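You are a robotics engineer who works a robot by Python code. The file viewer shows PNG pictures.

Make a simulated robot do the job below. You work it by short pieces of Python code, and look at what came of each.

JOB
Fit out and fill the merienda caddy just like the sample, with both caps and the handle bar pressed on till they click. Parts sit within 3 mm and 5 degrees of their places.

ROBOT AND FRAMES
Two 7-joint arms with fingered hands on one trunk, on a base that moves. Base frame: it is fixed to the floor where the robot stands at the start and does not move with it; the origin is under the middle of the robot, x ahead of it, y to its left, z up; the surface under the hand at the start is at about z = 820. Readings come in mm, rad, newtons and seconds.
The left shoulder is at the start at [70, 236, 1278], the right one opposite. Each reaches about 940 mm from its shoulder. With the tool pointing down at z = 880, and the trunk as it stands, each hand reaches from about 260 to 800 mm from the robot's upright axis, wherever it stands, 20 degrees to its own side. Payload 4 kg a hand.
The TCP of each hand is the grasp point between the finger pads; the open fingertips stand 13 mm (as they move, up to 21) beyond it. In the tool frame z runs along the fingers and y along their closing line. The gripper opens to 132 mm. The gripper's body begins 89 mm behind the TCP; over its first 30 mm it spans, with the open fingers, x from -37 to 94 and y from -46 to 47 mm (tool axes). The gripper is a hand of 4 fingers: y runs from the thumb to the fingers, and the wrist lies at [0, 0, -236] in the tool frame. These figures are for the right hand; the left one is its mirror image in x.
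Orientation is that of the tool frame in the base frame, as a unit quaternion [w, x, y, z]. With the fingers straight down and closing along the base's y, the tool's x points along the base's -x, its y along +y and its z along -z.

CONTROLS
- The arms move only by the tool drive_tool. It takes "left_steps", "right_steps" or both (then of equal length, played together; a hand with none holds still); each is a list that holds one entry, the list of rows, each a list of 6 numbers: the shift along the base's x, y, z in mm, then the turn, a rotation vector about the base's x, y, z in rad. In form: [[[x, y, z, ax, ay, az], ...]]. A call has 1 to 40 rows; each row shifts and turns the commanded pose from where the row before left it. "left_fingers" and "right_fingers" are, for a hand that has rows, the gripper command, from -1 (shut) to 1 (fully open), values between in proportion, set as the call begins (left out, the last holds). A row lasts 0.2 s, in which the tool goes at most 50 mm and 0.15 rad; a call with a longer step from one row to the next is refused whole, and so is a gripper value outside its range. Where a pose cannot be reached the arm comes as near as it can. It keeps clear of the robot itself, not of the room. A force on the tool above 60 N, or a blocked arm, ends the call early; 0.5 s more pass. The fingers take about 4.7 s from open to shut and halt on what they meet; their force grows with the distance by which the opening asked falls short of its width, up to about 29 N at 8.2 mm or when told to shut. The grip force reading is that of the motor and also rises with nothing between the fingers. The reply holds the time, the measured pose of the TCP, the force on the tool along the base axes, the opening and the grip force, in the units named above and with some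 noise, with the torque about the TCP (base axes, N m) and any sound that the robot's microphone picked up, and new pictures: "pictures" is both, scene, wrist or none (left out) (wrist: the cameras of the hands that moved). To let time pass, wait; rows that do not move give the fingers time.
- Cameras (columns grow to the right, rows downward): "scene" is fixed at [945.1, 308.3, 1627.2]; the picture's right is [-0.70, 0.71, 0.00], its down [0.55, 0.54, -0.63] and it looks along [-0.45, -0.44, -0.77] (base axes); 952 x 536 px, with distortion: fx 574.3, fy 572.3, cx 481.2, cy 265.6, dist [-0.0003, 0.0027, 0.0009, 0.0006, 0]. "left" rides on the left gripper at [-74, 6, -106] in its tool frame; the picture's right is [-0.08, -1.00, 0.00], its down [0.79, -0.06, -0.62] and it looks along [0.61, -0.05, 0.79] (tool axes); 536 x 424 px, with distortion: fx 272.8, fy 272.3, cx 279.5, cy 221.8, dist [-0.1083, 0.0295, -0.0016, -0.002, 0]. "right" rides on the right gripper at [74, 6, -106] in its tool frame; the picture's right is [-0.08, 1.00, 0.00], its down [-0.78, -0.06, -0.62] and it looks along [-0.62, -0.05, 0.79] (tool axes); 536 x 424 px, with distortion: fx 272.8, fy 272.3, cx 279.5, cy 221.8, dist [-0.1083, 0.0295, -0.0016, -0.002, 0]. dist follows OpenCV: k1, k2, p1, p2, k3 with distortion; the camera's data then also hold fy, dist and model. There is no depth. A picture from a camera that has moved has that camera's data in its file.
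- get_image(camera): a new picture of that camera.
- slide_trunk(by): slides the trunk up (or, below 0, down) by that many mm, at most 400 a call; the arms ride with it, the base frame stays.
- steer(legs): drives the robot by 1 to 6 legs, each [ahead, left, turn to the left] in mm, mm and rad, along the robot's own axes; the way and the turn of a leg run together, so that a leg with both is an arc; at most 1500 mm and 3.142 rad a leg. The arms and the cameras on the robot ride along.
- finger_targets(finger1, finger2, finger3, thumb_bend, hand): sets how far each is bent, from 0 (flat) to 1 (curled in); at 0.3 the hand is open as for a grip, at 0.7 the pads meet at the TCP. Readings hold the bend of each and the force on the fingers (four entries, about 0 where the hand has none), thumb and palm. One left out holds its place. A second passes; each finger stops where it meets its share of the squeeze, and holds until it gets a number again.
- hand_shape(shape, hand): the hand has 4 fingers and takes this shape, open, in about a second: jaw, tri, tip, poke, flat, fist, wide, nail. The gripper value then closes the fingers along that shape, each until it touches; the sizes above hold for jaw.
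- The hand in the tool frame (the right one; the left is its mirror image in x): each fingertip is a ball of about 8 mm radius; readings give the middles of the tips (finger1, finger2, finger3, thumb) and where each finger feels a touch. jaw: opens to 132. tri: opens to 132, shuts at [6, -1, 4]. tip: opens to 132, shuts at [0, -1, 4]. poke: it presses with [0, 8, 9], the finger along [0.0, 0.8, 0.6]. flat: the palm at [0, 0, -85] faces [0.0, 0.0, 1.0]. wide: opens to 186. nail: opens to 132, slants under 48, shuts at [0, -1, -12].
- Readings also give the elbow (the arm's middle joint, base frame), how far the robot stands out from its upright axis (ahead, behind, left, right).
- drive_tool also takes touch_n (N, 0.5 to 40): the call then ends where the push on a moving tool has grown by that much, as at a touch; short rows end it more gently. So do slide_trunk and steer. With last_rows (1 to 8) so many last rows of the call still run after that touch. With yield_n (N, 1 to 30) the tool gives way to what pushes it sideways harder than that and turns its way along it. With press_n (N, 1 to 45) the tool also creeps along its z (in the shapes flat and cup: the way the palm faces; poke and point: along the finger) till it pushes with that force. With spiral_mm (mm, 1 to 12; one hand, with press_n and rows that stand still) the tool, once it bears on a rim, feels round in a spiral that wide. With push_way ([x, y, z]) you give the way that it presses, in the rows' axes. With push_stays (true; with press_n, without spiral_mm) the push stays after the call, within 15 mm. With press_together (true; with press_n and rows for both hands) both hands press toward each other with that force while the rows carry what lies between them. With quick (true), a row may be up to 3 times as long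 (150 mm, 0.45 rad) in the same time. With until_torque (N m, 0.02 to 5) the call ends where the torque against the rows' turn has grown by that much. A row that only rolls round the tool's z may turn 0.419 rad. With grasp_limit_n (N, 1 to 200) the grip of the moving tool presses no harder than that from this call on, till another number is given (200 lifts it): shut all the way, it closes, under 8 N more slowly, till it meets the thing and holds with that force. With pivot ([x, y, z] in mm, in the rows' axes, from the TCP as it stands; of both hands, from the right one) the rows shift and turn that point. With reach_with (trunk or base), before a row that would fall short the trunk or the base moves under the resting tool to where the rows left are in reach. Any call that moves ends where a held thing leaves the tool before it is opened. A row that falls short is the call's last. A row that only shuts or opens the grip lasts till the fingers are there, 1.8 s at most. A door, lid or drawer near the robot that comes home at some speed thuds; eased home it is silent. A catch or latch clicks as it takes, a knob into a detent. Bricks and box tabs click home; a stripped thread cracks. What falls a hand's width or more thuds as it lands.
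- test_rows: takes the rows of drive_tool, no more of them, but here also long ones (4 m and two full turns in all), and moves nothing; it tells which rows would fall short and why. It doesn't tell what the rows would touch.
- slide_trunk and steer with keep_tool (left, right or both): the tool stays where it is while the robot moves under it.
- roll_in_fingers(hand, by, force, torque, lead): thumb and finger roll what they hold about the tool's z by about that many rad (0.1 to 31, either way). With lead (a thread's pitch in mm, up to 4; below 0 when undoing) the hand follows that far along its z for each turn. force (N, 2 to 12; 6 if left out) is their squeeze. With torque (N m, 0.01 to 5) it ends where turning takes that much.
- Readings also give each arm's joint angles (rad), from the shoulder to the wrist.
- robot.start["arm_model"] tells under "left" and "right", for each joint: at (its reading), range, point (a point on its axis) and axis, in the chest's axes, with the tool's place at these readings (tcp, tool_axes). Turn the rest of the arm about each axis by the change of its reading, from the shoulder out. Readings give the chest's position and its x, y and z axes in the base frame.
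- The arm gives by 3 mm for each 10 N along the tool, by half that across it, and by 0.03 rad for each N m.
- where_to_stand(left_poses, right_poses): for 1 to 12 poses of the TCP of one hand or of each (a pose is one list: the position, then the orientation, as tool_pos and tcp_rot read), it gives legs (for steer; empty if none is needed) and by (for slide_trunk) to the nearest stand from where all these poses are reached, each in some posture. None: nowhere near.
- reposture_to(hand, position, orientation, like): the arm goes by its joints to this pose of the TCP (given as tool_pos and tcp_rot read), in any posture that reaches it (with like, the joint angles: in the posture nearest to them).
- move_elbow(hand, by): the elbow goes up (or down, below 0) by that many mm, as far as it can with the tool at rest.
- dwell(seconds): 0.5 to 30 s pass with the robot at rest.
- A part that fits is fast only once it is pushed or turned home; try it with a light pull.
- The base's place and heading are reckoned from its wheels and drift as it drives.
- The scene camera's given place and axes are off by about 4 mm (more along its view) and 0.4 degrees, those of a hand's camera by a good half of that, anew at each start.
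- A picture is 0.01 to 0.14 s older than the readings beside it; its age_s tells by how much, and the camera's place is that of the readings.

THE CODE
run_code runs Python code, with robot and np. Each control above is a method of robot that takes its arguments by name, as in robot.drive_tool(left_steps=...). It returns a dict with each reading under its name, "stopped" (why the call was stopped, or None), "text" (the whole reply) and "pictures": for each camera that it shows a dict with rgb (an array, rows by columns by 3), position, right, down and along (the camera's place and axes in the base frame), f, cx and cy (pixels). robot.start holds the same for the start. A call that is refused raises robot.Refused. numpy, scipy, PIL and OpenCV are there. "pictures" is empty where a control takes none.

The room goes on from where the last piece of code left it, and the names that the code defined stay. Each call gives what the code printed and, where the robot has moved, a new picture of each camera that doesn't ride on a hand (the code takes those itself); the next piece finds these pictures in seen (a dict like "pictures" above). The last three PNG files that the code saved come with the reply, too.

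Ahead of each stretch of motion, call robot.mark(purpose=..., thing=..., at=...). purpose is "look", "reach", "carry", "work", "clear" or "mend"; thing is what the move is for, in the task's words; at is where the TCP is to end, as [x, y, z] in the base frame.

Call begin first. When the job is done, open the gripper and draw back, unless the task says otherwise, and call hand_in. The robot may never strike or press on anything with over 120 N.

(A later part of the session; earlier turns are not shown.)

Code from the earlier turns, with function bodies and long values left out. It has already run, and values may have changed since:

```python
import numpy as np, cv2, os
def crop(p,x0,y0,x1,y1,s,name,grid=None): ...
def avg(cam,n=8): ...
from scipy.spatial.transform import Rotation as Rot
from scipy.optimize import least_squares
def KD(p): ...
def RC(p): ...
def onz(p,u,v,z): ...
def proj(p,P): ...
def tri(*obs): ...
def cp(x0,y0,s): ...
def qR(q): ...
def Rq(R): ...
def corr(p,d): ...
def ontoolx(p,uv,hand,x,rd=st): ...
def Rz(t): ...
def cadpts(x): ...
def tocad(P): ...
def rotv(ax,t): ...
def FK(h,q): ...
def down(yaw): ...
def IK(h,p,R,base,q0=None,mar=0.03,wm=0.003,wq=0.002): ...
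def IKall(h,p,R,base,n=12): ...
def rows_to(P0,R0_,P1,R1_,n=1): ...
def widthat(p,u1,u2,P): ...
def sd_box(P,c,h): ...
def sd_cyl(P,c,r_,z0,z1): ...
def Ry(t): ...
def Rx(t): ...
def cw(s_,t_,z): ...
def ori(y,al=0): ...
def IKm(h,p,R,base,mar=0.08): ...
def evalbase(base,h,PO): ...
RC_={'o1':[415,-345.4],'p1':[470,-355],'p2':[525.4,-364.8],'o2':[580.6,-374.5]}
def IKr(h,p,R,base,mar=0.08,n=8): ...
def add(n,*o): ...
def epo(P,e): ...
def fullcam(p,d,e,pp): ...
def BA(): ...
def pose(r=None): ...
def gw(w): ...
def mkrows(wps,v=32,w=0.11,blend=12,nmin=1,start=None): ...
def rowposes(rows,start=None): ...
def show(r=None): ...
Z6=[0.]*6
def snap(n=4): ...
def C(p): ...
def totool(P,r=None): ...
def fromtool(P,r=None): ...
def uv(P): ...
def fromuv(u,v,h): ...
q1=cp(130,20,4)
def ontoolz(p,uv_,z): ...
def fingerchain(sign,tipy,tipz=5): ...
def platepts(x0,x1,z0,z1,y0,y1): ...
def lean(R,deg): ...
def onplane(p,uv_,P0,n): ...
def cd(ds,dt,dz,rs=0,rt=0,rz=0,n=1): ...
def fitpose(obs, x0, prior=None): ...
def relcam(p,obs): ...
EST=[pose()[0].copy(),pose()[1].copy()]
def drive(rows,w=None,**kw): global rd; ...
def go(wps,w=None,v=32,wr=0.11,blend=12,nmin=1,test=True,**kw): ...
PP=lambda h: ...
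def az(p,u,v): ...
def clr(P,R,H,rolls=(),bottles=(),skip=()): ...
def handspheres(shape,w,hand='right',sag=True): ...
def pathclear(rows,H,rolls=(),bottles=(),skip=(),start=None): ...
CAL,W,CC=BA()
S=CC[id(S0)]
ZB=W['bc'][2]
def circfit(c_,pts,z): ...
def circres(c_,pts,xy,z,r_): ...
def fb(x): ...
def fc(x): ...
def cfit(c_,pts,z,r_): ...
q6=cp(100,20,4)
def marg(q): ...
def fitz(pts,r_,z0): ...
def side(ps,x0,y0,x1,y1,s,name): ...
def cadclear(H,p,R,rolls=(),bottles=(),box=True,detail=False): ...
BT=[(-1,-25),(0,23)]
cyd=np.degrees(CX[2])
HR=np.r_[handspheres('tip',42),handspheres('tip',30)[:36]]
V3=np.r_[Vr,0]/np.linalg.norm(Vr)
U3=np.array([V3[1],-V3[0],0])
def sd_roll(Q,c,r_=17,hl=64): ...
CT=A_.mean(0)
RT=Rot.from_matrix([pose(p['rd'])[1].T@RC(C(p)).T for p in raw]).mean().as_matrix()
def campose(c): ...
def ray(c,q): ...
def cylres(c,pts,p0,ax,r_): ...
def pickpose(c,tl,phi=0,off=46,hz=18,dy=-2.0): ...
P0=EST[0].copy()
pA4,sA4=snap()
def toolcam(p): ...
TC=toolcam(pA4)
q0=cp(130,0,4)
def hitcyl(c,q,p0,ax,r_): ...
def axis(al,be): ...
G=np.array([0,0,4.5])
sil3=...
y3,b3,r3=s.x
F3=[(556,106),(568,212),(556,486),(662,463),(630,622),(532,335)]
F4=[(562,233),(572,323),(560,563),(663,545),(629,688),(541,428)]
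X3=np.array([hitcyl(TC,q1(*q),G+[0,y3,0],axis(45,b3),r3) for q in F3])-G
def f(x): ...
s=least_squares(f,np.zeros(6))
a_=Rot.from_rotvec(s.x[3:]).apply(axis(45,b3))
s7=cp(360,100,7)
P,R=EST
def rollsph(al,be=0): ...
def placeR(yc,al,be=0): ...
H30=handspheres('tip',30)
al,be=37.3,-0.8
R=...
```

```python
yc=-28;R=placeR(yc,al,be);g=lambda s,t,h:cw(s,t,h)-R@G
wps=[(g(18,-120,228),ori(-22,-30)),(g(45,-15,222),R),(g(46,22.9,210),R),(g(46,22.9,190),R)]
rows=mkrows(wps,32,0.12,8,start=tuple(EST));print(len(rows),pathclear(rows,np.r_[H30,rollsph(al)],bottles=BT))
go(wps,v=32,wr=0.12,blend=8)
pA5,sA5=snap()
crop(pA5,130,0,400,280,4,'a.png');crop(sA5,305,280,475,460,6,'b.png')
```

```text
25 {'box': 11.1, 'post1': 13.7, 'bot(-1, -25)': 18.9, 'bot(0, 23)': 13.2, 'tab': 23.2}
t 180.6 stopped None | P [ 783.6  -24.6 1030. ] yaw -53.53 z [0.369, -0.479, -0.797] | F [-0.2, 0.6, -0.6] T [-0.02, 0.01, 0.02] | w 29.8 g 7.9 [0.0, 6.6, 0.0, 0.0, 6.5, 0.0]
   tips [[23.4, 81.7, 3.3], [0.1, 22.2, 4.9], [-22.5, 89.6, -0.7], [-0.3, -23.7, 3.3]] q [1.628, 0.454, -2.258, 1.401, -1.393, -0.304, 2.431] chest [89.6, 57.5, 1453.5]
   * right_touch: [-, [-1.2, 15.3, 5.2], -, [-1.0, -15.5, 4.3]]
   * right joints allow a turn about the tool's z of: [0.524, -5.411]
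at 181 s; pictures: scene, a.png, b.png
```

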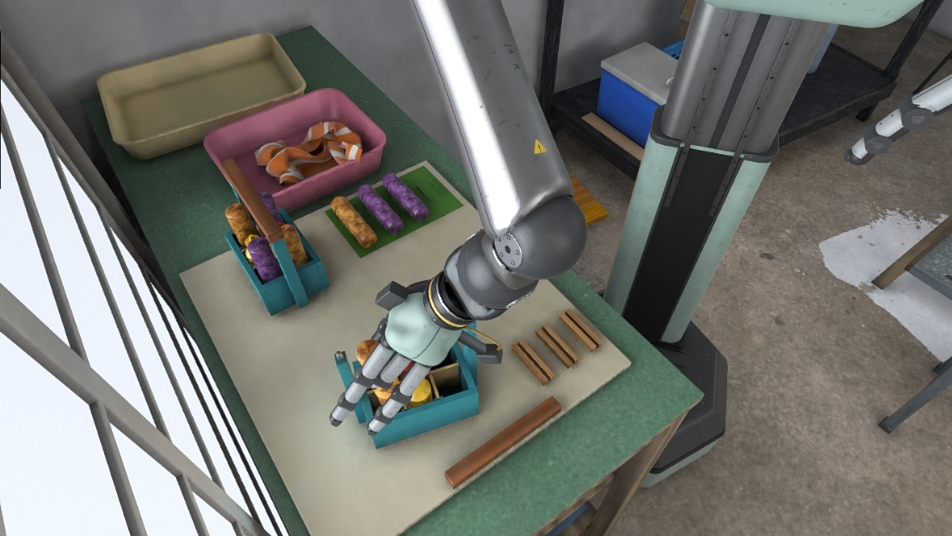

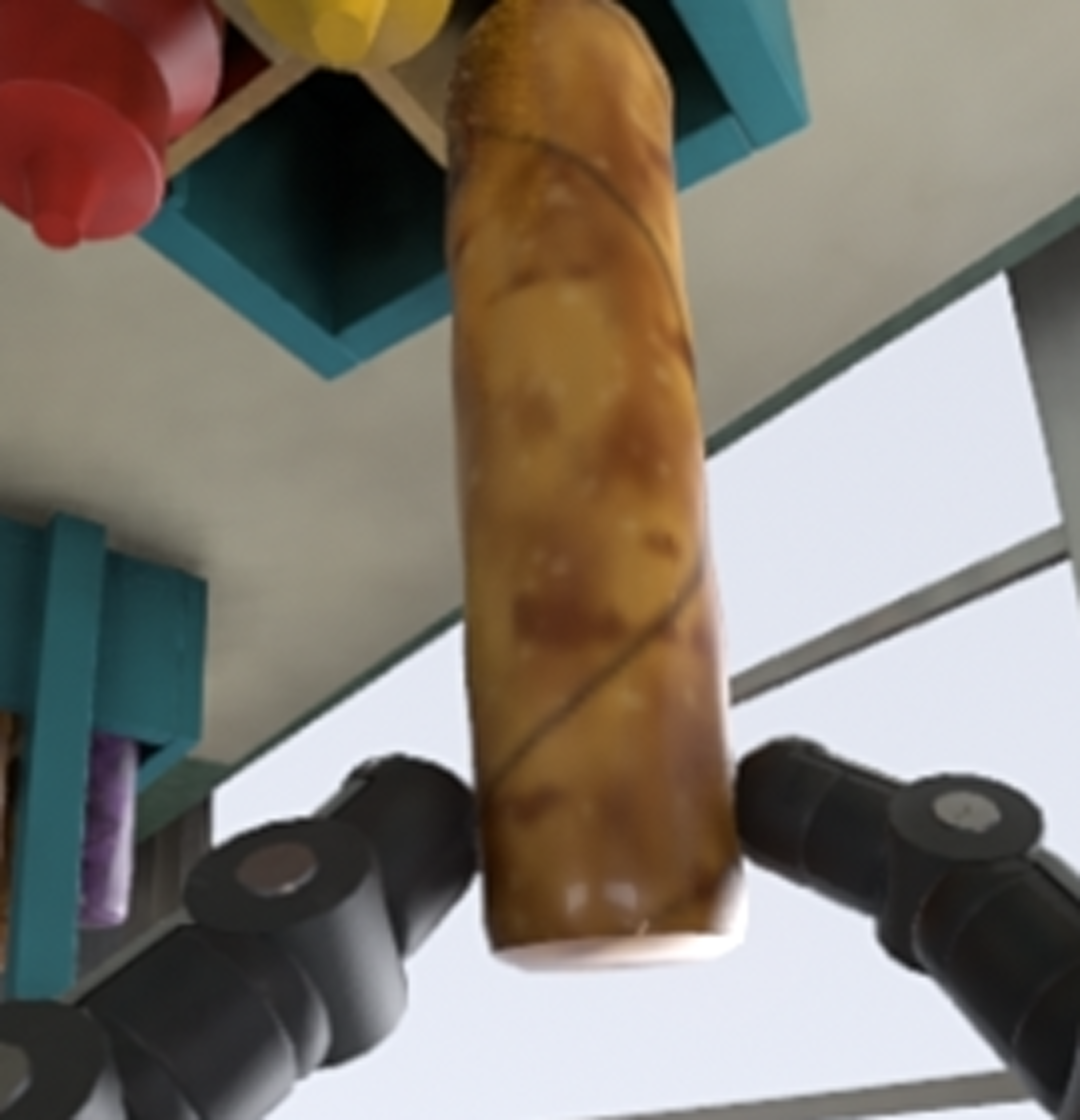

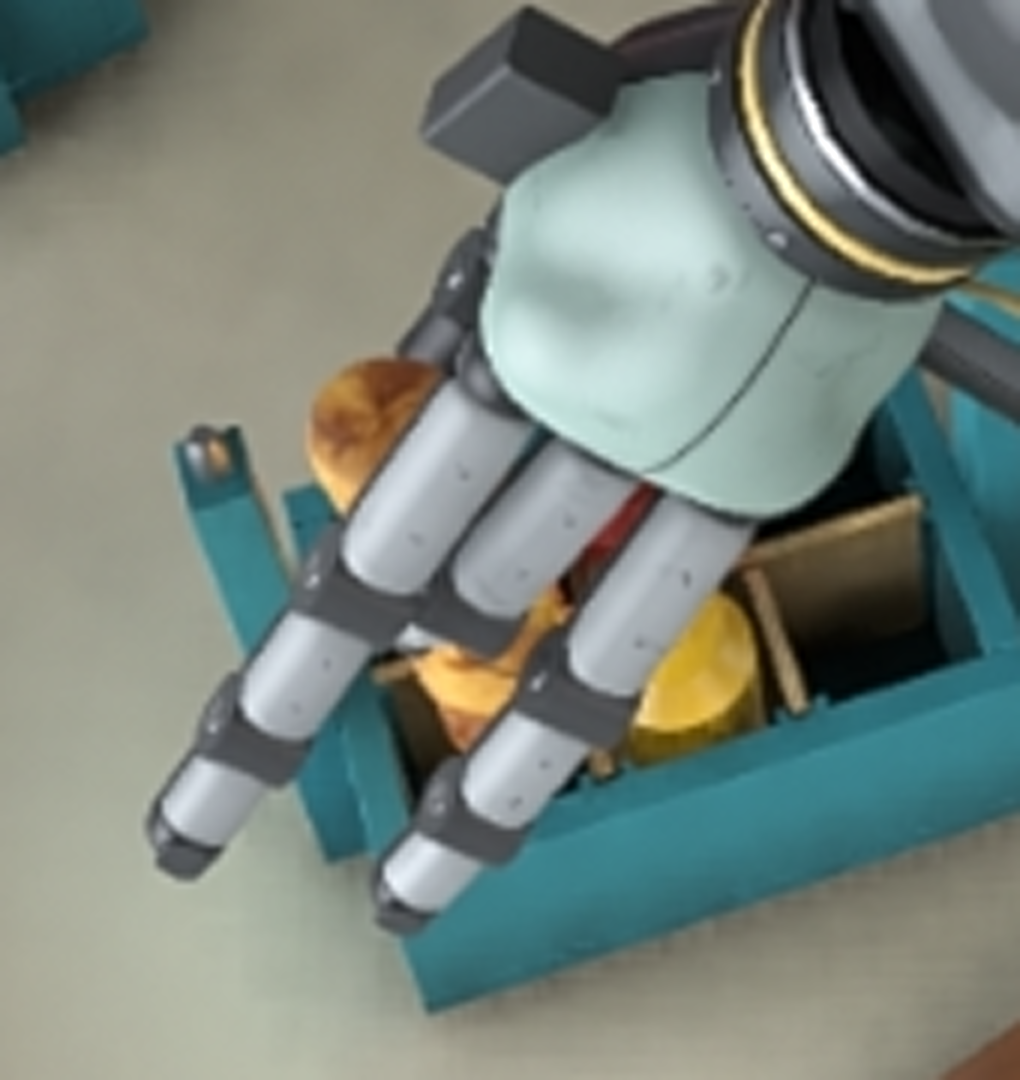

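```python
def rollfit(X3,F,a0,b0):
    def f(x): return np.r_[(proj(TC,X3@Rot.from_rotvec(x[3:]).as_matrix().T+G+x[:3])-F).ravel()/0.4,x[:3]/0.4,x[3]/.02,x[5]/.02]
    s=least_squares(f,np.zeros(6));a_=Rot.from_rotvec(s.x[3:]).apply(axis(a0,b0));return np.degrees(np.arctan2(a_[0],a_[2])),np.degrees(a_[1]),np.abs(s.fun).max()
al,be,e=rollfit(X3,[q0(*q) for q in [(557,192),(570,296),(558,562),(662,543),(631,700),(537,418)]],45,b3);print(al,be,e)
c_=relcam(pA5,[(W['c+-'],q0(330,381)),(W['ci+-'],q0(336,335)),(W['c++'],q0(752,154)),(W['ci++'],q0(731,109))][:2])
print(tocad(onz(c_,*q0(752,154),ZB+69.8)),tocad(onz(c_,*q0(731,109),ZB+69.8)),tocad(onz(c_,*q0(808,124),ZB+69.8)))
c_=relcam(pA5,[(W['c+-'],q0(330,381)),(W['ci+-'],q0(336,335)),(W['c++'],q0(808,124)),(W['ci++'],q0(731,109))])
Pc,Rc=campose(c_)
print('grip',tocad(Pc+Rc@G),'foot',tocad(Pc+Rc@(G+108*axis(al,be))),'EST',tocad(EST[0]+EST[1]@G))
```

```text
43.82263364980642 -0.7036043192513929 1.7708866687611646
relcam shift [ 0.42  0.92 -0.38] [0.1  0.24 0.13] res 0.41679249597478935
[75.9  42.46 69.8 ] [66.2  43.02 69.8 ] [75.64 52.7  69.8 ]
relcam shift [0.03 1.71 0.44] [0.1  0.17 0.25] res 0.5241385708247037
grip [ 45.4   22.54 192.53] foot [35.02 29.03 85.23] EST [ 45.77  23.27 190.54]
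at 181 s; pictures: none, as the robot has not moved
```

```python
R=placeR(-24,44.8,-0.7);g=lambda s,t,h:cw(s,t,h)-R@G
wps=[(g(46.3,23.3,184),R)]
rows=mkrows(wps,20,0.07,start=tuple(EST));dn=cd(0,0,-66,n=5)
print(pathclear(rows+dn,HR,bottles=BT));print(robot.test_rows(right_steps=[rows+dn])['text'][:300])
go(wps,v=20,wr=0.07)
pA6,sA6=snap()
crop(pA6,130,0,400,280,4,'a.png');crop(sA6,305,280,475,460,6,'b.png')
```

```text
{'post-1': 18.3, 'post1': 32.3, 'bot(-1, -25)': 20.8, 'bot(0, 23)': 23.5, 'tab': 32.2}
every row is in reach
right fingertips at the last pose, as now bent (base frame): [[837.0, 38.0, 938.0], [803.0, -14.0, 952.0], [861.0, 20.0, 974.0], [767.0, -42.0, 953.0]]
t 182.5 stopped None | P [ 783.7  -26.4 1021.9] yaw -50.04 z [0.461, -0.535, -0.708] | F [0.0, 0.0, -0.7] T [-0.02, 0.01, 0.01] | w 29.8 g 7.8 [0.0, 6.6, 0.0, 0.0, 6.6, 0.1]
   tips [[23.4, 81.7, 3.3], [0.1, 22.2, 4.9], [-22.5, 89.6, -0.7], [-0.3, -23.7, 3.3]] q [1.581, 0.372, -2.311, 1.379, -1.436, -0.396, 2.487] chest [89.4, 57.9, 1453.5]
   * right_touch: [-, [0.3, 16.4, 5.1], -, [-1.1, -15.3, 4.9]]
   * right joints allow a turn about the tool's z of: [0.524, -5.585]
at 183 s; pictures: scene, a.png, b.png
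```

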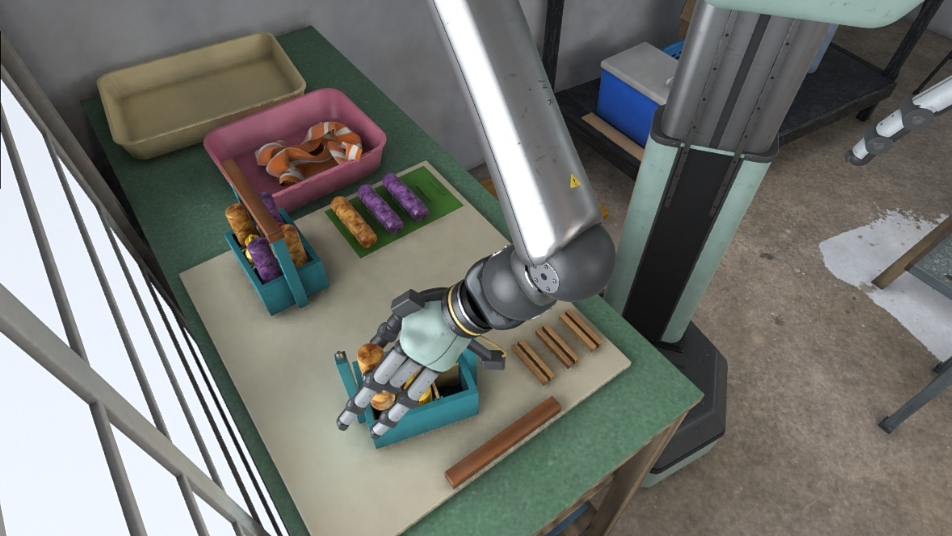

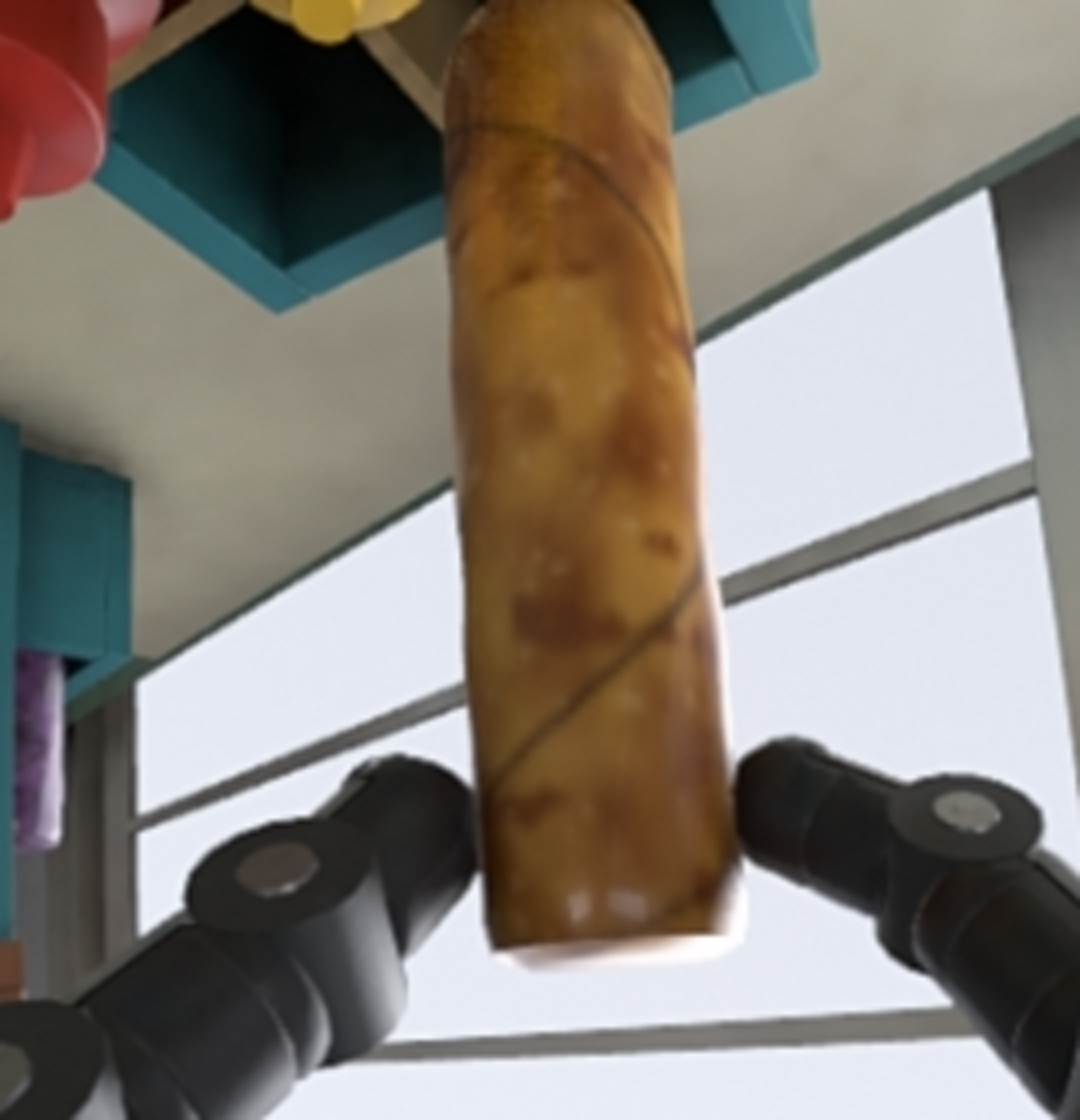

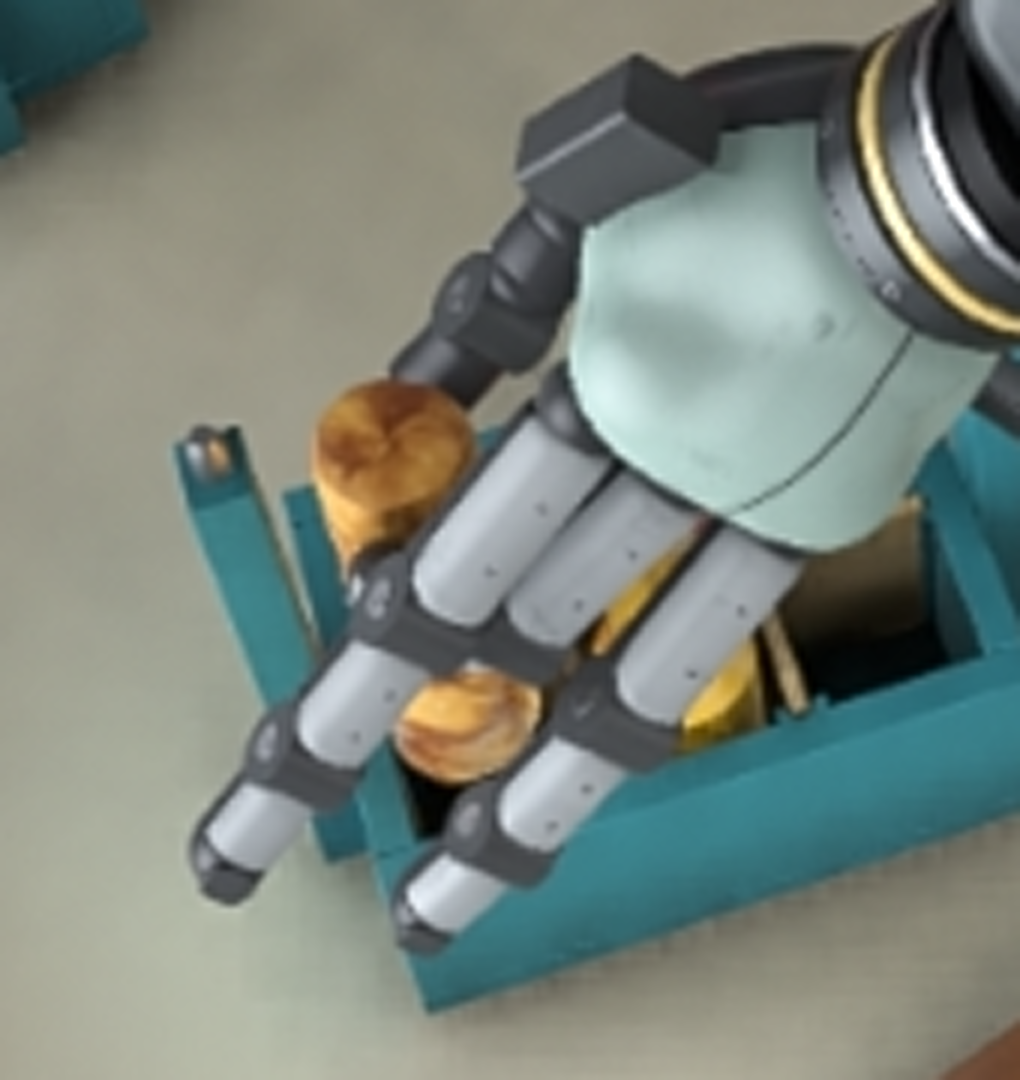

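```python
sz=cp(305,280,6)
al,be,e=rollfit(X3,[q0(*q) for q in [(556,186),(569,291),(557,562),(662,542),(631,701),(536,416)]],45,b3);print(al,be,e)
c_=relcam(pA6,[(W['c+-'],q0(279,314)),(W['ci+-'],q0(284,270)),(W['c++'],q0(819,71)),(W['ci++'],q0(737,56))])
Pc,Rc=campose(c_)
print('grip',tocad(Pc+Rc@G),'foot',tocad(Pc+Rc@(G+108*axis(al,be))),'EST',tocad(EST[0]+EST[1]@G))
print('scene foot',cfit(S,[sz(*q) for q in [(395,735),(410,765),(450,784),(495,775),(530,745),(543,712)]],ZB+78,15.5),'top',cfit(S,[sz(*q) for q in [(314,450),(335,402),(395,379),(450,398),(474,440),(450,490),(390,515),(335,497)]],ZB+201,15.5))
```

```text
44.76316130354323 -0.7097354781054501 1.7500454266317433
relcam shift [ 0.78  0.16 -0.29] [-0.06  0.13  0.12] res 0.674867565986176
grip [ 47.35  22.64 184.67] foot [47.89 22.89 76.67] EST [ 46.38  23.06 184.03]
scene foot [49.52 23.47 78.  ] top [ 48.16  25.   201.  ]
at 183 s; pictures: none, as the robot has not moved
```

```python
rows=cd(-1.8,0,-2)+cd(0,0,-55,n=11)+cd(0,0,-15,n=6)
print(pathclear(rows,H30,bottles=BT))
drive(rows,touch_n=2.5)
print(tocad(pose()[0]+pose()[1]@G))
pA7,sA7=snap()
crop(pA7,130,0,400,280,4,'a.png');crop(sA7,305,280,475,460,6,'b.png')
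```

```text
{'box': 33.3, 'post-1': 16.4, 'post1': 32.5, 'bot(-1, -25)': 17.5, 'bot(0, 23)': 20.0, 'tab': 26.7}
t 186.6 stopped stopped in row 18 (right hand): the force on the tool changed by as much as was asked; the commanded pose now lies on the row's line, as far along as the tool got | P [782.3 -25.1 956.7] yaw -49.88 z [0.463, -0.535, -0.707] | F [0.0, 0.2, 2.1] T [-0.01, -0.02, 0.01] | w 28.5 g 8.0 [0.1, 6.7, 0.0, 0.1, 6.9, 0.0]
   tips [[23.4, 81.7, 3.3], [0.1, 22.2, 4.9], [-22.5, 89.6, -0.7], [-0.3, -23.7, 3.3]] q [1.438, 0.302, -2.347, 1.206, -1.328, -0.415, 2.45] chest [90.4, 59.2, 1454.2]
   * right_touch: [-, [-0.2, 15.7, 4.7], -, [-0.4, -15.8, 3.0]]
   * right joints allow a turn about the tool's z of: [0.698, -5.411]
   * stopped in row 18 (right hand): the force on the tool changed by as much as was asked; the commanded pose now lies on the row's line, as far along as the tool got
[ 44.76  23.07 118.9 ]
at 187 s; pictures: scene, a.png, b.png
```

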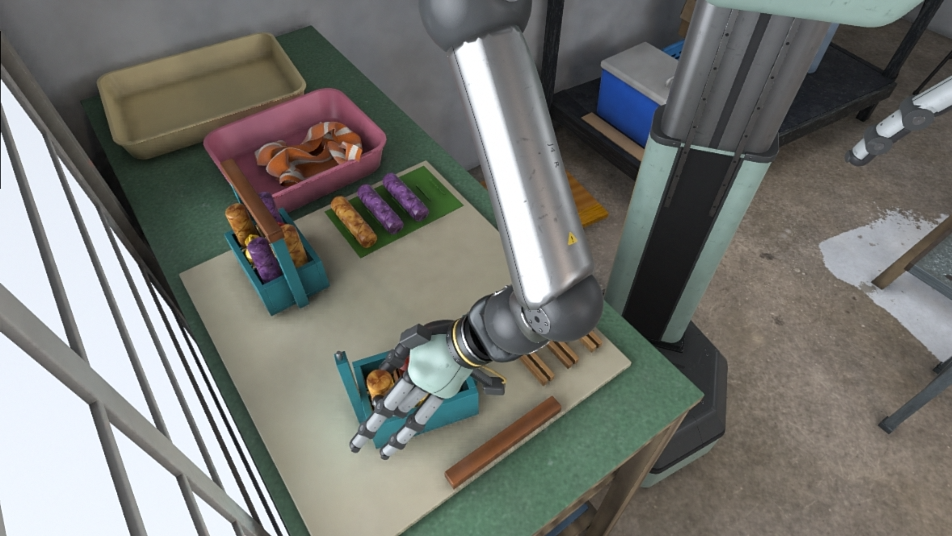

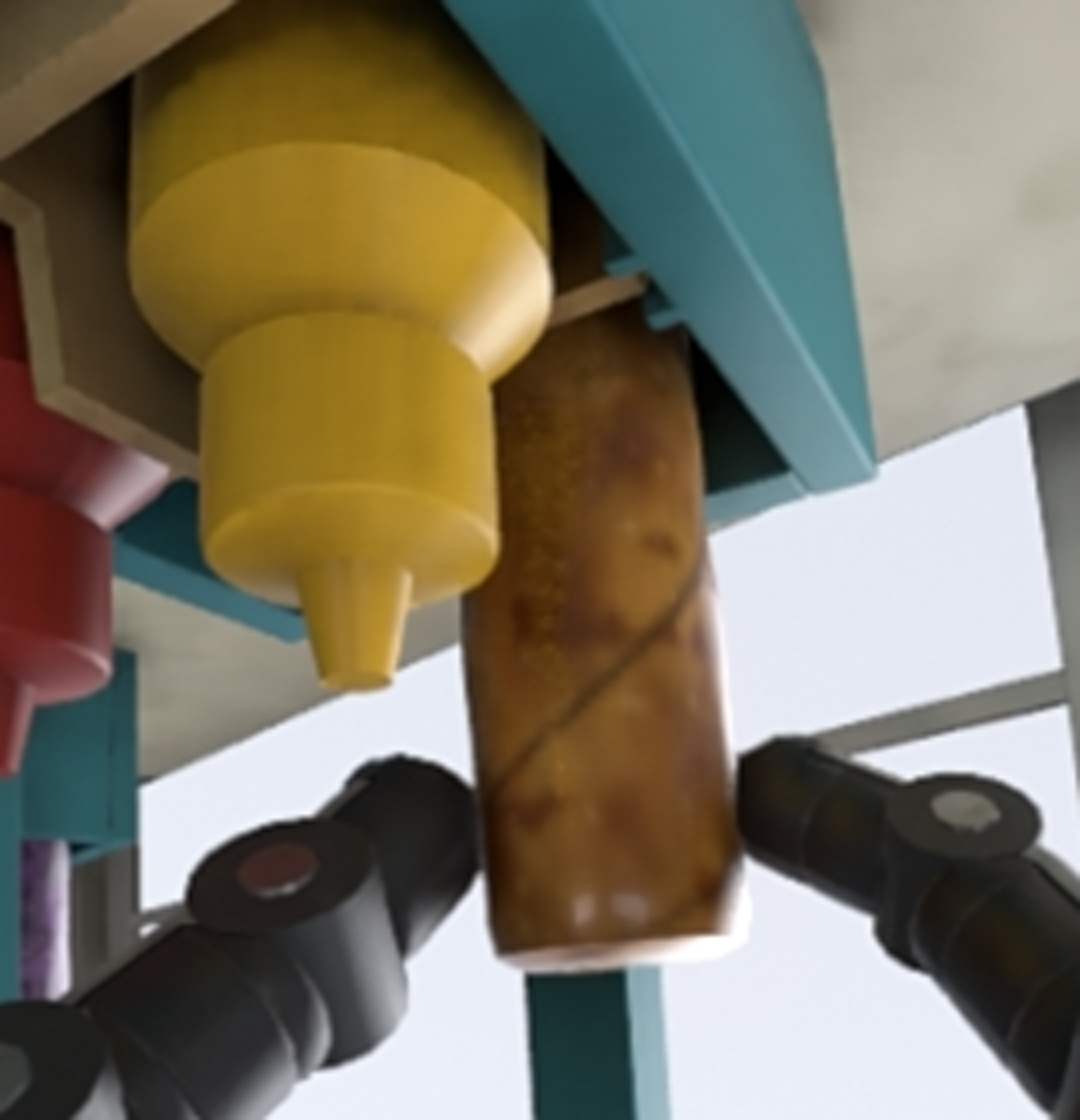

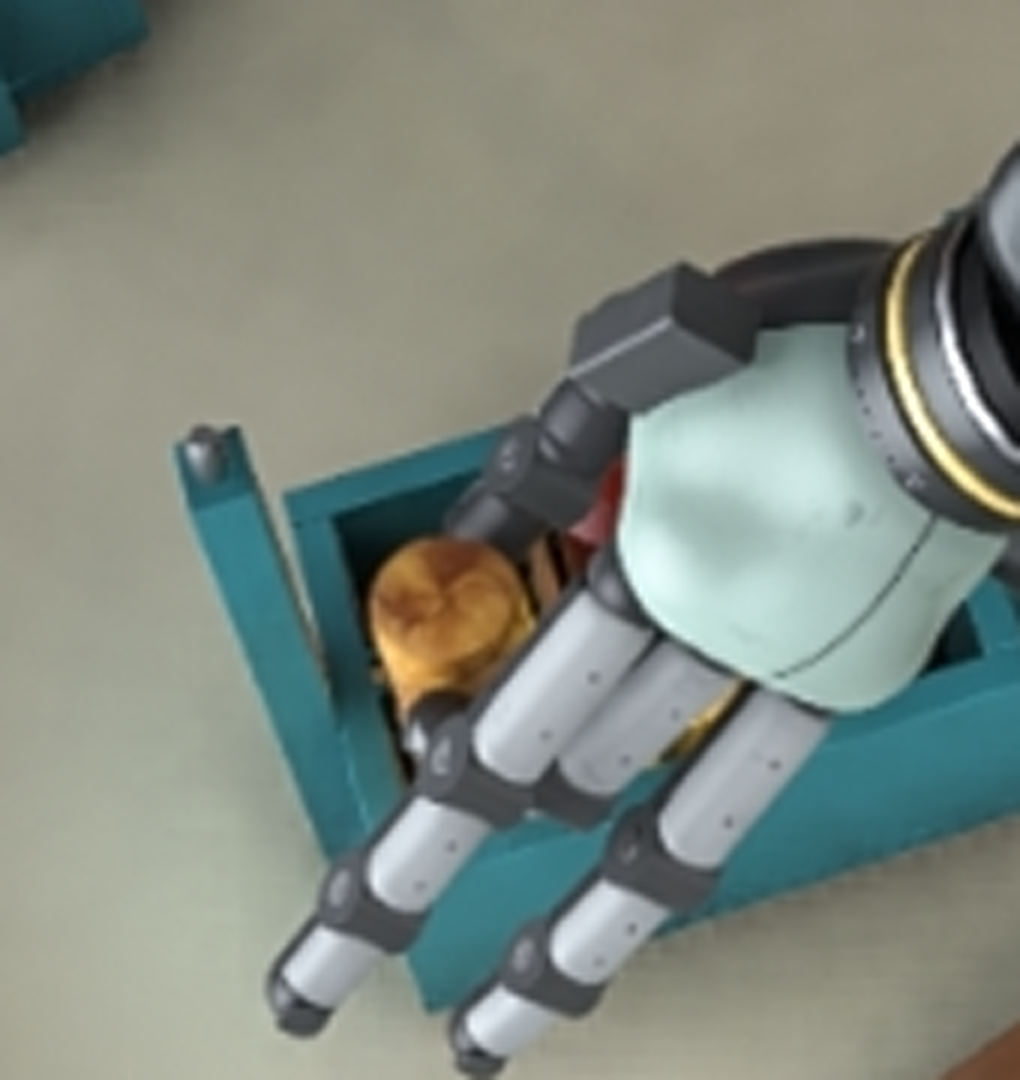

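```python
RC_['p2']=list(np.array(RC_['p2'])-0.5*U3[:2]);RC_['o2']=list(np.array(RC_['o2'])-1.0*U3[:2])
Pp,Rp=pickpose(RC_['p1'],42,2.5,dy=-2.0,hz=18.5)
pre=Pp+[0,0,30]+V3*17
P0,R0=EST[0].copy(),EST[1].copy()
wps=[(P0+[0,0,50],R0),(cw(35,5,222),ori(-42,-28)),(cw(-15,-110,228),ori(10,0)),(pre+[22,28,50],ori(74,36)),(pre,Rp)]
rows=mkrows(wps,36,0.135,10,start=tuple(EST))
H42=handspheres('tip',41)
d=pathclear(rows,H42,rolls=[(46,23)],bottles=BT);print(len(rows),d)
t=robot.test_rows(right_steps=[rows])['text'];print(t[:300])
assert 'every row' in t and min(v for k,v in d.items() if 'roll' not in k)>8
robot.mark(purpose='clear',thing='orange roll',at=[float(x) for x in P0])
drive([Z6],w=41)
robot.mark(purpose='reach',thing='purple roll',at=[float(x) for x in Pp])
go(wps,v=36,wr=0.135,blend=10)
pB1,sB1=snap()
crop(pB1,100,20,370,300,4,'a.png');crop(sB1,325,280,495,460,6,'c.png')
```

```text
25 {'post-1': 18.2, 'post1': 34.7, 'roll(46, 23)': 1.4, 'bot(-1, -25)': 23.9, 'bot(0, 23)': 28.7, 'tab': 36.8, 'board': 29.7}
every row is in reach
right fingertips at the last pose, as now bent (base frame): [[395.0, -296.0, 903.0], [456.0, -290.0, 883.0], [393.0, -258.0, 875.0], [501.0, -297.0, 883.0]]
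t 188.1 stopped None | P [782.2 -25.1 956.5] yaw -49.88 z [0.463, -0.535, -0.707] | F [-1.1, -0.3, 0.2] T [0.01, 0.01, -0.01] | w 41.5 g 0.0 [0.0, 0.0, 0.0, 0.0, 0.1, 0.0]
   tips [[23.3, 97.1, -7.9], [0.4, 29.3, 5.3], [-23.3, 100.0, -9.4], [-0.1, -30.3, 2.6]] q [1.438, 0.302, -2.347, 1.206, -1.326, -0.415, 2.45] chest [90.3, 59.2, 1454.2]
   * right_mean force: [0.04, -0.04, 0.56]
   * right joints allow a turn about the tool's z of: [0.698, -5.411]
t 193.7 stopped None | P [ 479.3 -290.6  885.8] yaw 80.45 z [-0.145, -0.655, -0.742] | F [-0.5, -0.7, 0.5] T [0.03, -0.01, 0.01] | w 41.5 g 0.1 [0.1, 0.0, 0.0, 0.1, 0.1, 0.0]
   tips [[22.4, 102.4, -12.1], [0.4, 29.3, 5.3], [-23.3, 100.0, -9.4], [-0.1, -30.3, 2.6]] q [1.246, 0.846, -2.417, 1.768, -1.292, -0.34, 0.14] chest [89.9, 56.0, 1453.2]
   * right joints allow a turn about the tool's z of: [2.793, -3.142]
at 194 s; pictures: scene, a.png, c.png
```

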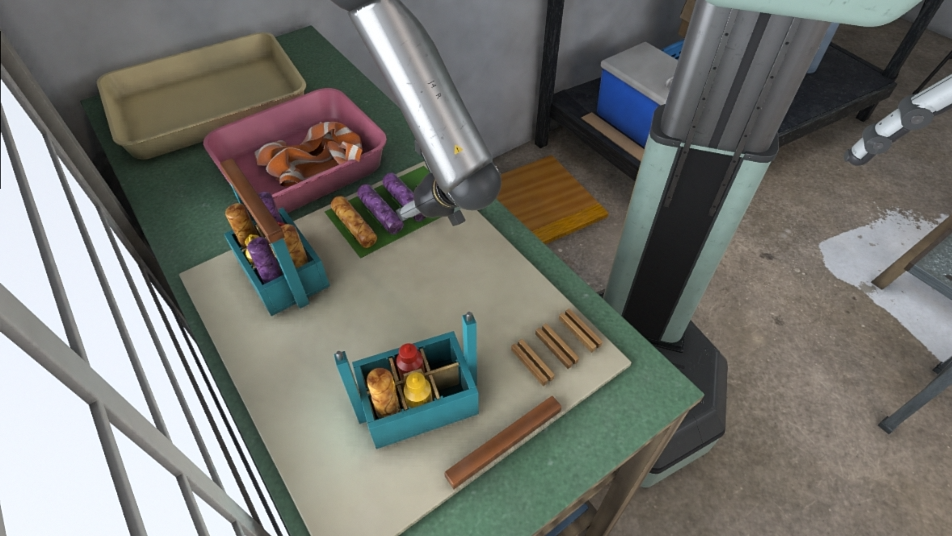

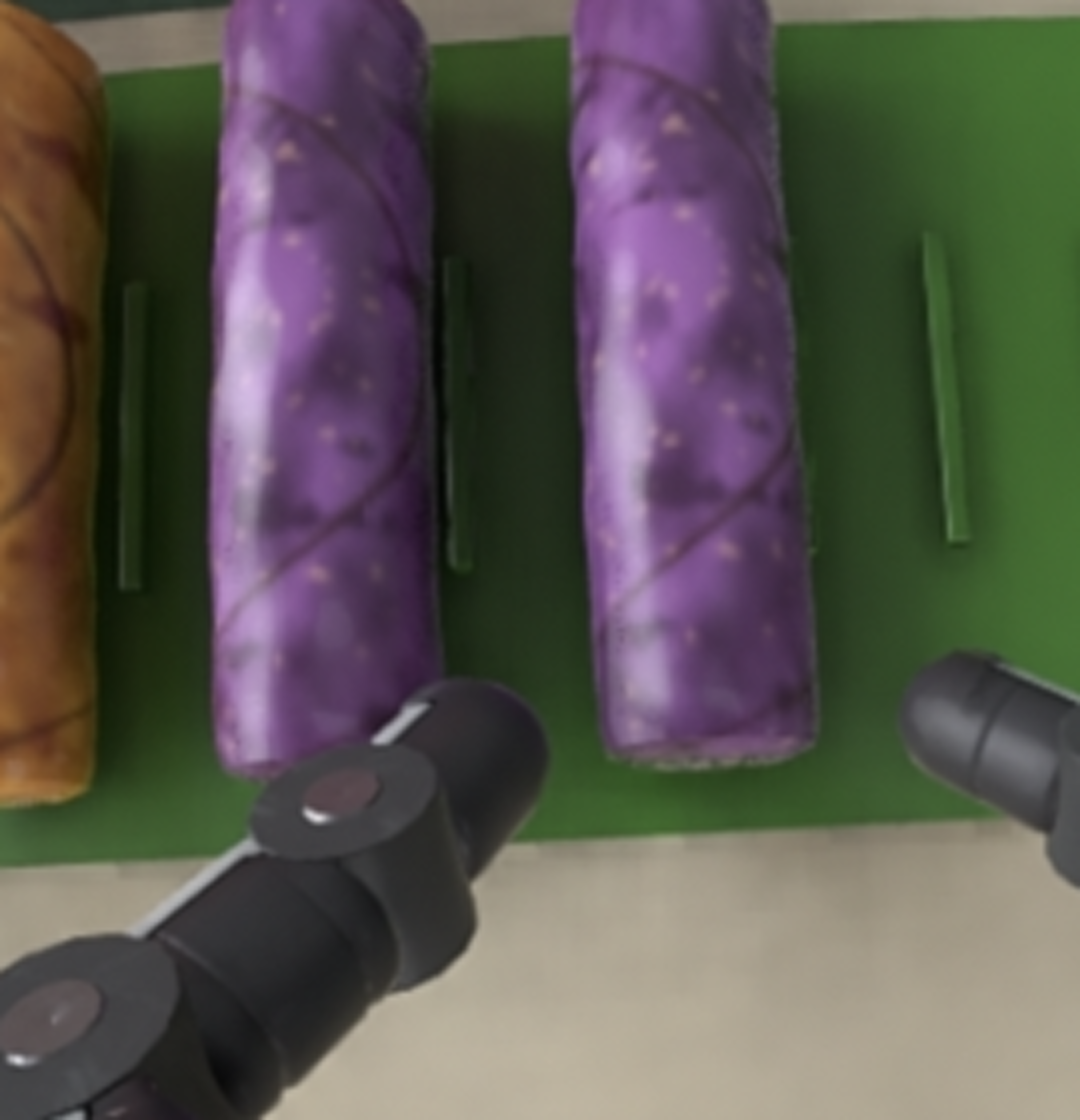

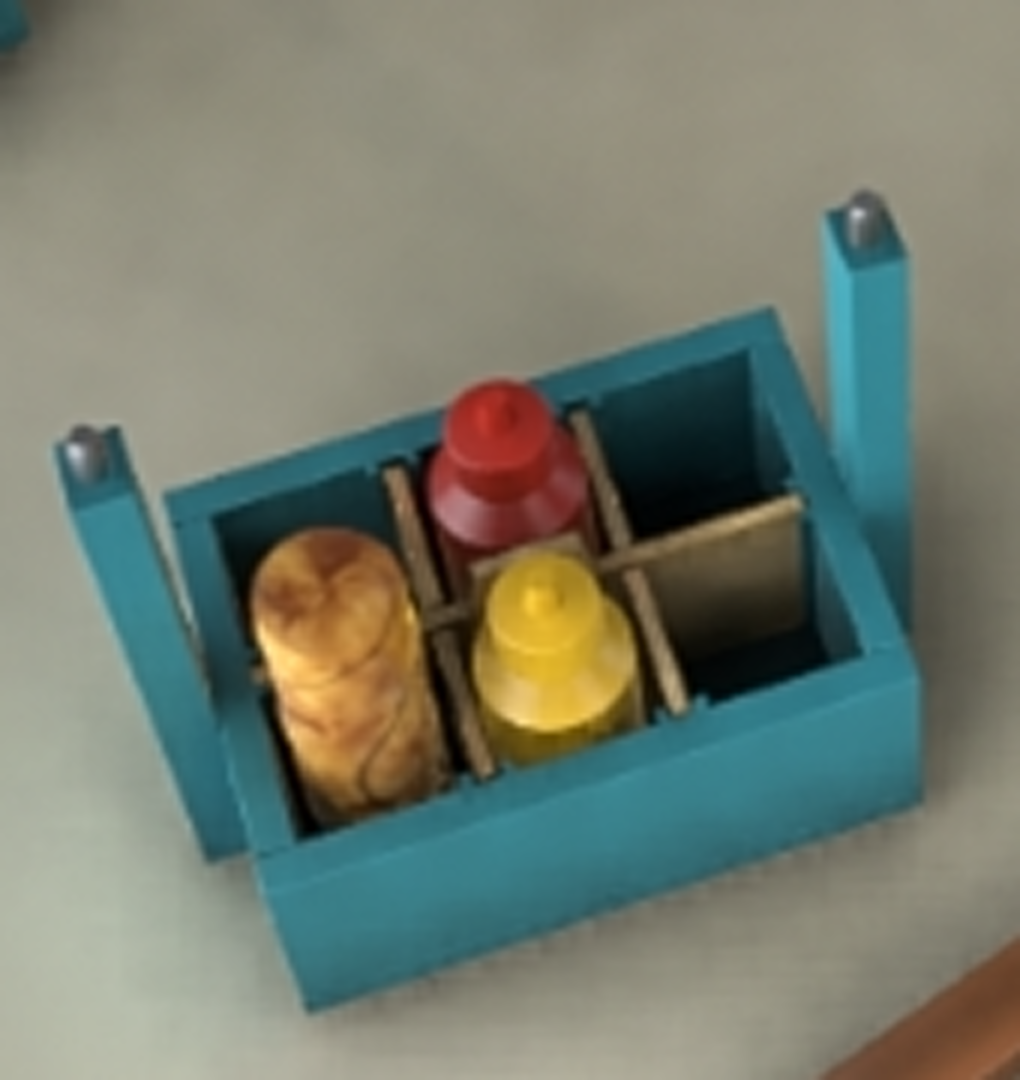

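```python
def silh(p,rows_,x0=275):
    a=p['rgb'].astype(float);g_=(a[...,1]-a[...,0])/(a[...,1]+a[...,0]+8);out=[]
    for y in rows_:
        for s_ in(-1,1):
            x=x0
            while g_[y,x]<0.04 and abs(x-x0)<55:x+=s_
            if abs(x-x0)<55: out.append((x-s_*(g_[y,x]-0.04)/(g_[y,x]-g_[y,x-s_]),y))
    return out
def rollrel(p,k,endpx):
    c=dict(TC);P,R=EST;c['position']=P+R@CT;c['right'],c['down'],c['along']=(R@RT).T
    pts=silh(p,range(45,180,6));c0=np.r_[RC_[k],ZB+17.5]+46*V3
    s=least_squares(lambda x:cylres(c,pts,c0+U3*x[0],Rz(x[1])@V3,x[2]),[0,0,16.4],loss='soft_l1',f_scale=.4)
    dv=(onz(c,*endpx,ZB+18)-c0)@V3-17
    print(k,len(pts),'du %.1f yaw %.1f r %.1f dv %.1f'%(s.x[0],np.degrees(s.x[1]),s.x[2],dv));return s.x[0]*U3+dv*V3
dd=rollrel(pB1,'p1',q6(712,752))
assert np.linalg.norm(dd)<4
go([(Pp+dd,Rp)],v=10,touch_n=3)
pB2,sB2=snap()
crop(pB2,130,20,400,300,4,'a.png')
```

```text
p1 46 du 0.8 yaw -0.2 r 17.0 dv -1.8
t 195.8 stopped None | P [ 476.2 -310.3  857. ] yaw 80.30 z [-0.146, -0.655, -0.742] | F [-1.0, 1.9, 0.7] T [0.0, -0.03, 0.01] | w 41.4 g 0.0 [0.1, 0.1, 0.0, 0.0, 1.2, 0.0]
   tips [[22.4, 102.4, -12.1], [0.4, 29.3, 5.3], [-23.3, 100.0, -9.4], [-0.1, -30.3, 2.6]] q [1.136, 0.864, -2.363, 1.665, -1.244, -0.382, 0.056] chest [89.8, 55.9, 1453.2]
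   * right_touch: [-, -, -, [-3.0, -44.8, -9.2]]
   * right joints allow a turn about the tool's z of: [2.967, -3.142]
at 196 s; pictures: scene, a.png
```

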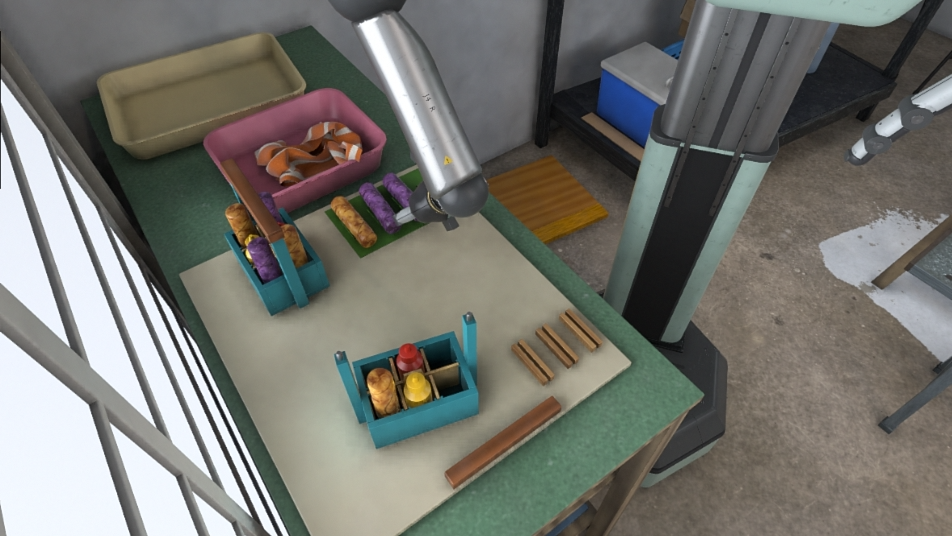

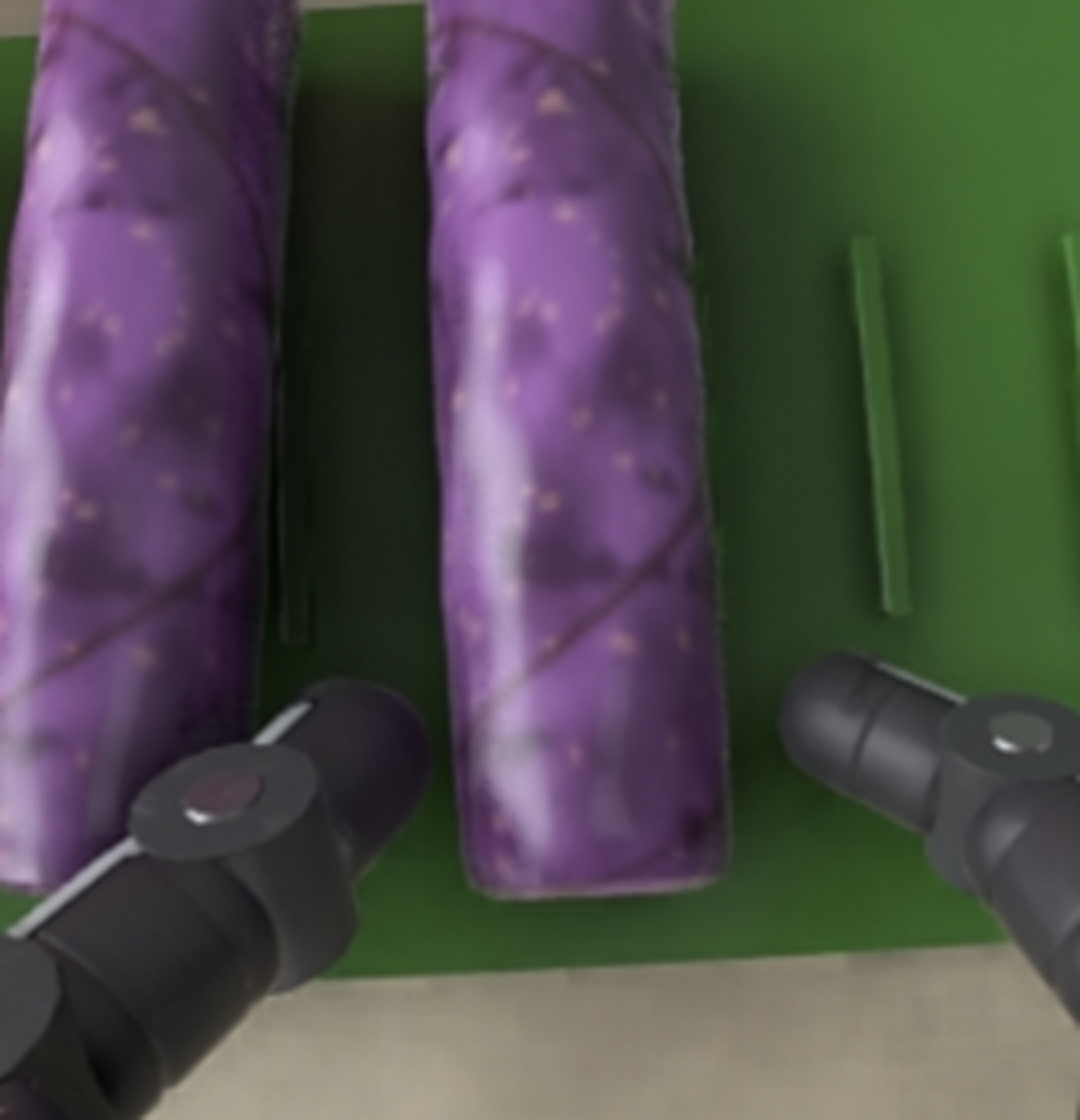

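```python
def carrywps(c,yc,al,be,via):
    P0=EST[0].copy();R=placeR(yc,al,be);g=lambda s,t,h:cw(s,t,h)-R@G
    return [(P0+[0,0,45]-V3*4,ori(80.2,33)),(P0+[0,0,125]+V3*10+U3*25,ori(80.2+0.2*(yc+cyd-80),2))]+[(g(*v),R) for v in via]+[(g(*c,186),R)]
wps=carrywps((45.5,-22.9),60,48,-0.7,[(40,-100,203),(45.5,-28,200)])
rows=mkrows(wps,30,0.12,7,start=tuple(EST));RL=[(46,23)]
print(len(rows),pathclear(rows,np.r_[H30,rollsph(48)],RL,BT),pathclear(cd(0,0,-68,n=6),HR,RL,BT,start=wps[-1]))
t=robot.test_rows(right_steps=[rows+cd(0,0,-68,n=3)])['text'];print(t[:200]);assert 'every row' in t
d=U3*0.6
drive([[*d,0,0,0]]*2+[Z6]*3,w=0,grasp_limit_n=8)
pB3,sB3=snap(2)
crop(pB3,130,20,400,300,4,'a.png')
s=least_squares(lambda x:cylres(TC,silh(pB3,range(45,180,6)),G+[0,x[0],0],axis(48,x[1]),x[2]),[0,0,16.4],loss='soft_l1',f_scale=.4);print(s.x);y3,b3,r3=s.x
```

```text
21 {'box': 7.6, 'post-1': 14.2, 'post1': 18.2, 'roll(46, 23)': 11.2, 'bot(-1, -25)': 10.5, 'bot(0, 23)': 28.3, 'tab': 20.4, 'board': 4.9} {'box': 24.5, 'post-1': 13.4, 'post1': 20.2, 'roll(46, 23)': 12.9, 'bot(-1, -25)': 9.8, 'bot(0, 23)': 17.7, 'tab': 19.9}
every row is in reach
right fingertips at the last pose, as now bent (base frame): [[684.0, 1.0, 947.0], [749.0, -45.0, 952.0], [713.0, 16.0, 980.0], [781.0, -95.0, 952.0]]
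t 197.8 stopped None | P [ 478.  -310.5  855.4] yaw 80.19 z [-0.148, -0.656, -0.74] | F [0.6, 0.6, 0.2] T [-0.02, 0.0, -0.01] | w 28.2 g 8.3 [0.1, 6.7, 0.0, 0.0, 6.8, 0.0]
   tips [[22.6, 79.2, 3.4], [-0.1, 21.7, 4.4], [-22.4, 88.6, -0.6], [0.2, -22.5, 3.1]] q [1.138, 0.862, -2.361, 1.662, -1.244, -0.38, 0.054] chest [90.0, 55.8, 1453.2]
   * right_mean force: [-0.01, 0.0, 0.37]
   * right_touch: [-, [0.5, 16.1, 5.2], -, [-0.2, -16.4, 3.3]]
   * right joints allow a turn about the tool's z of: [2.967, -2.967]
[-0.17 -1.36 16.17]
at 198 s; pictures: scene, a.png
```

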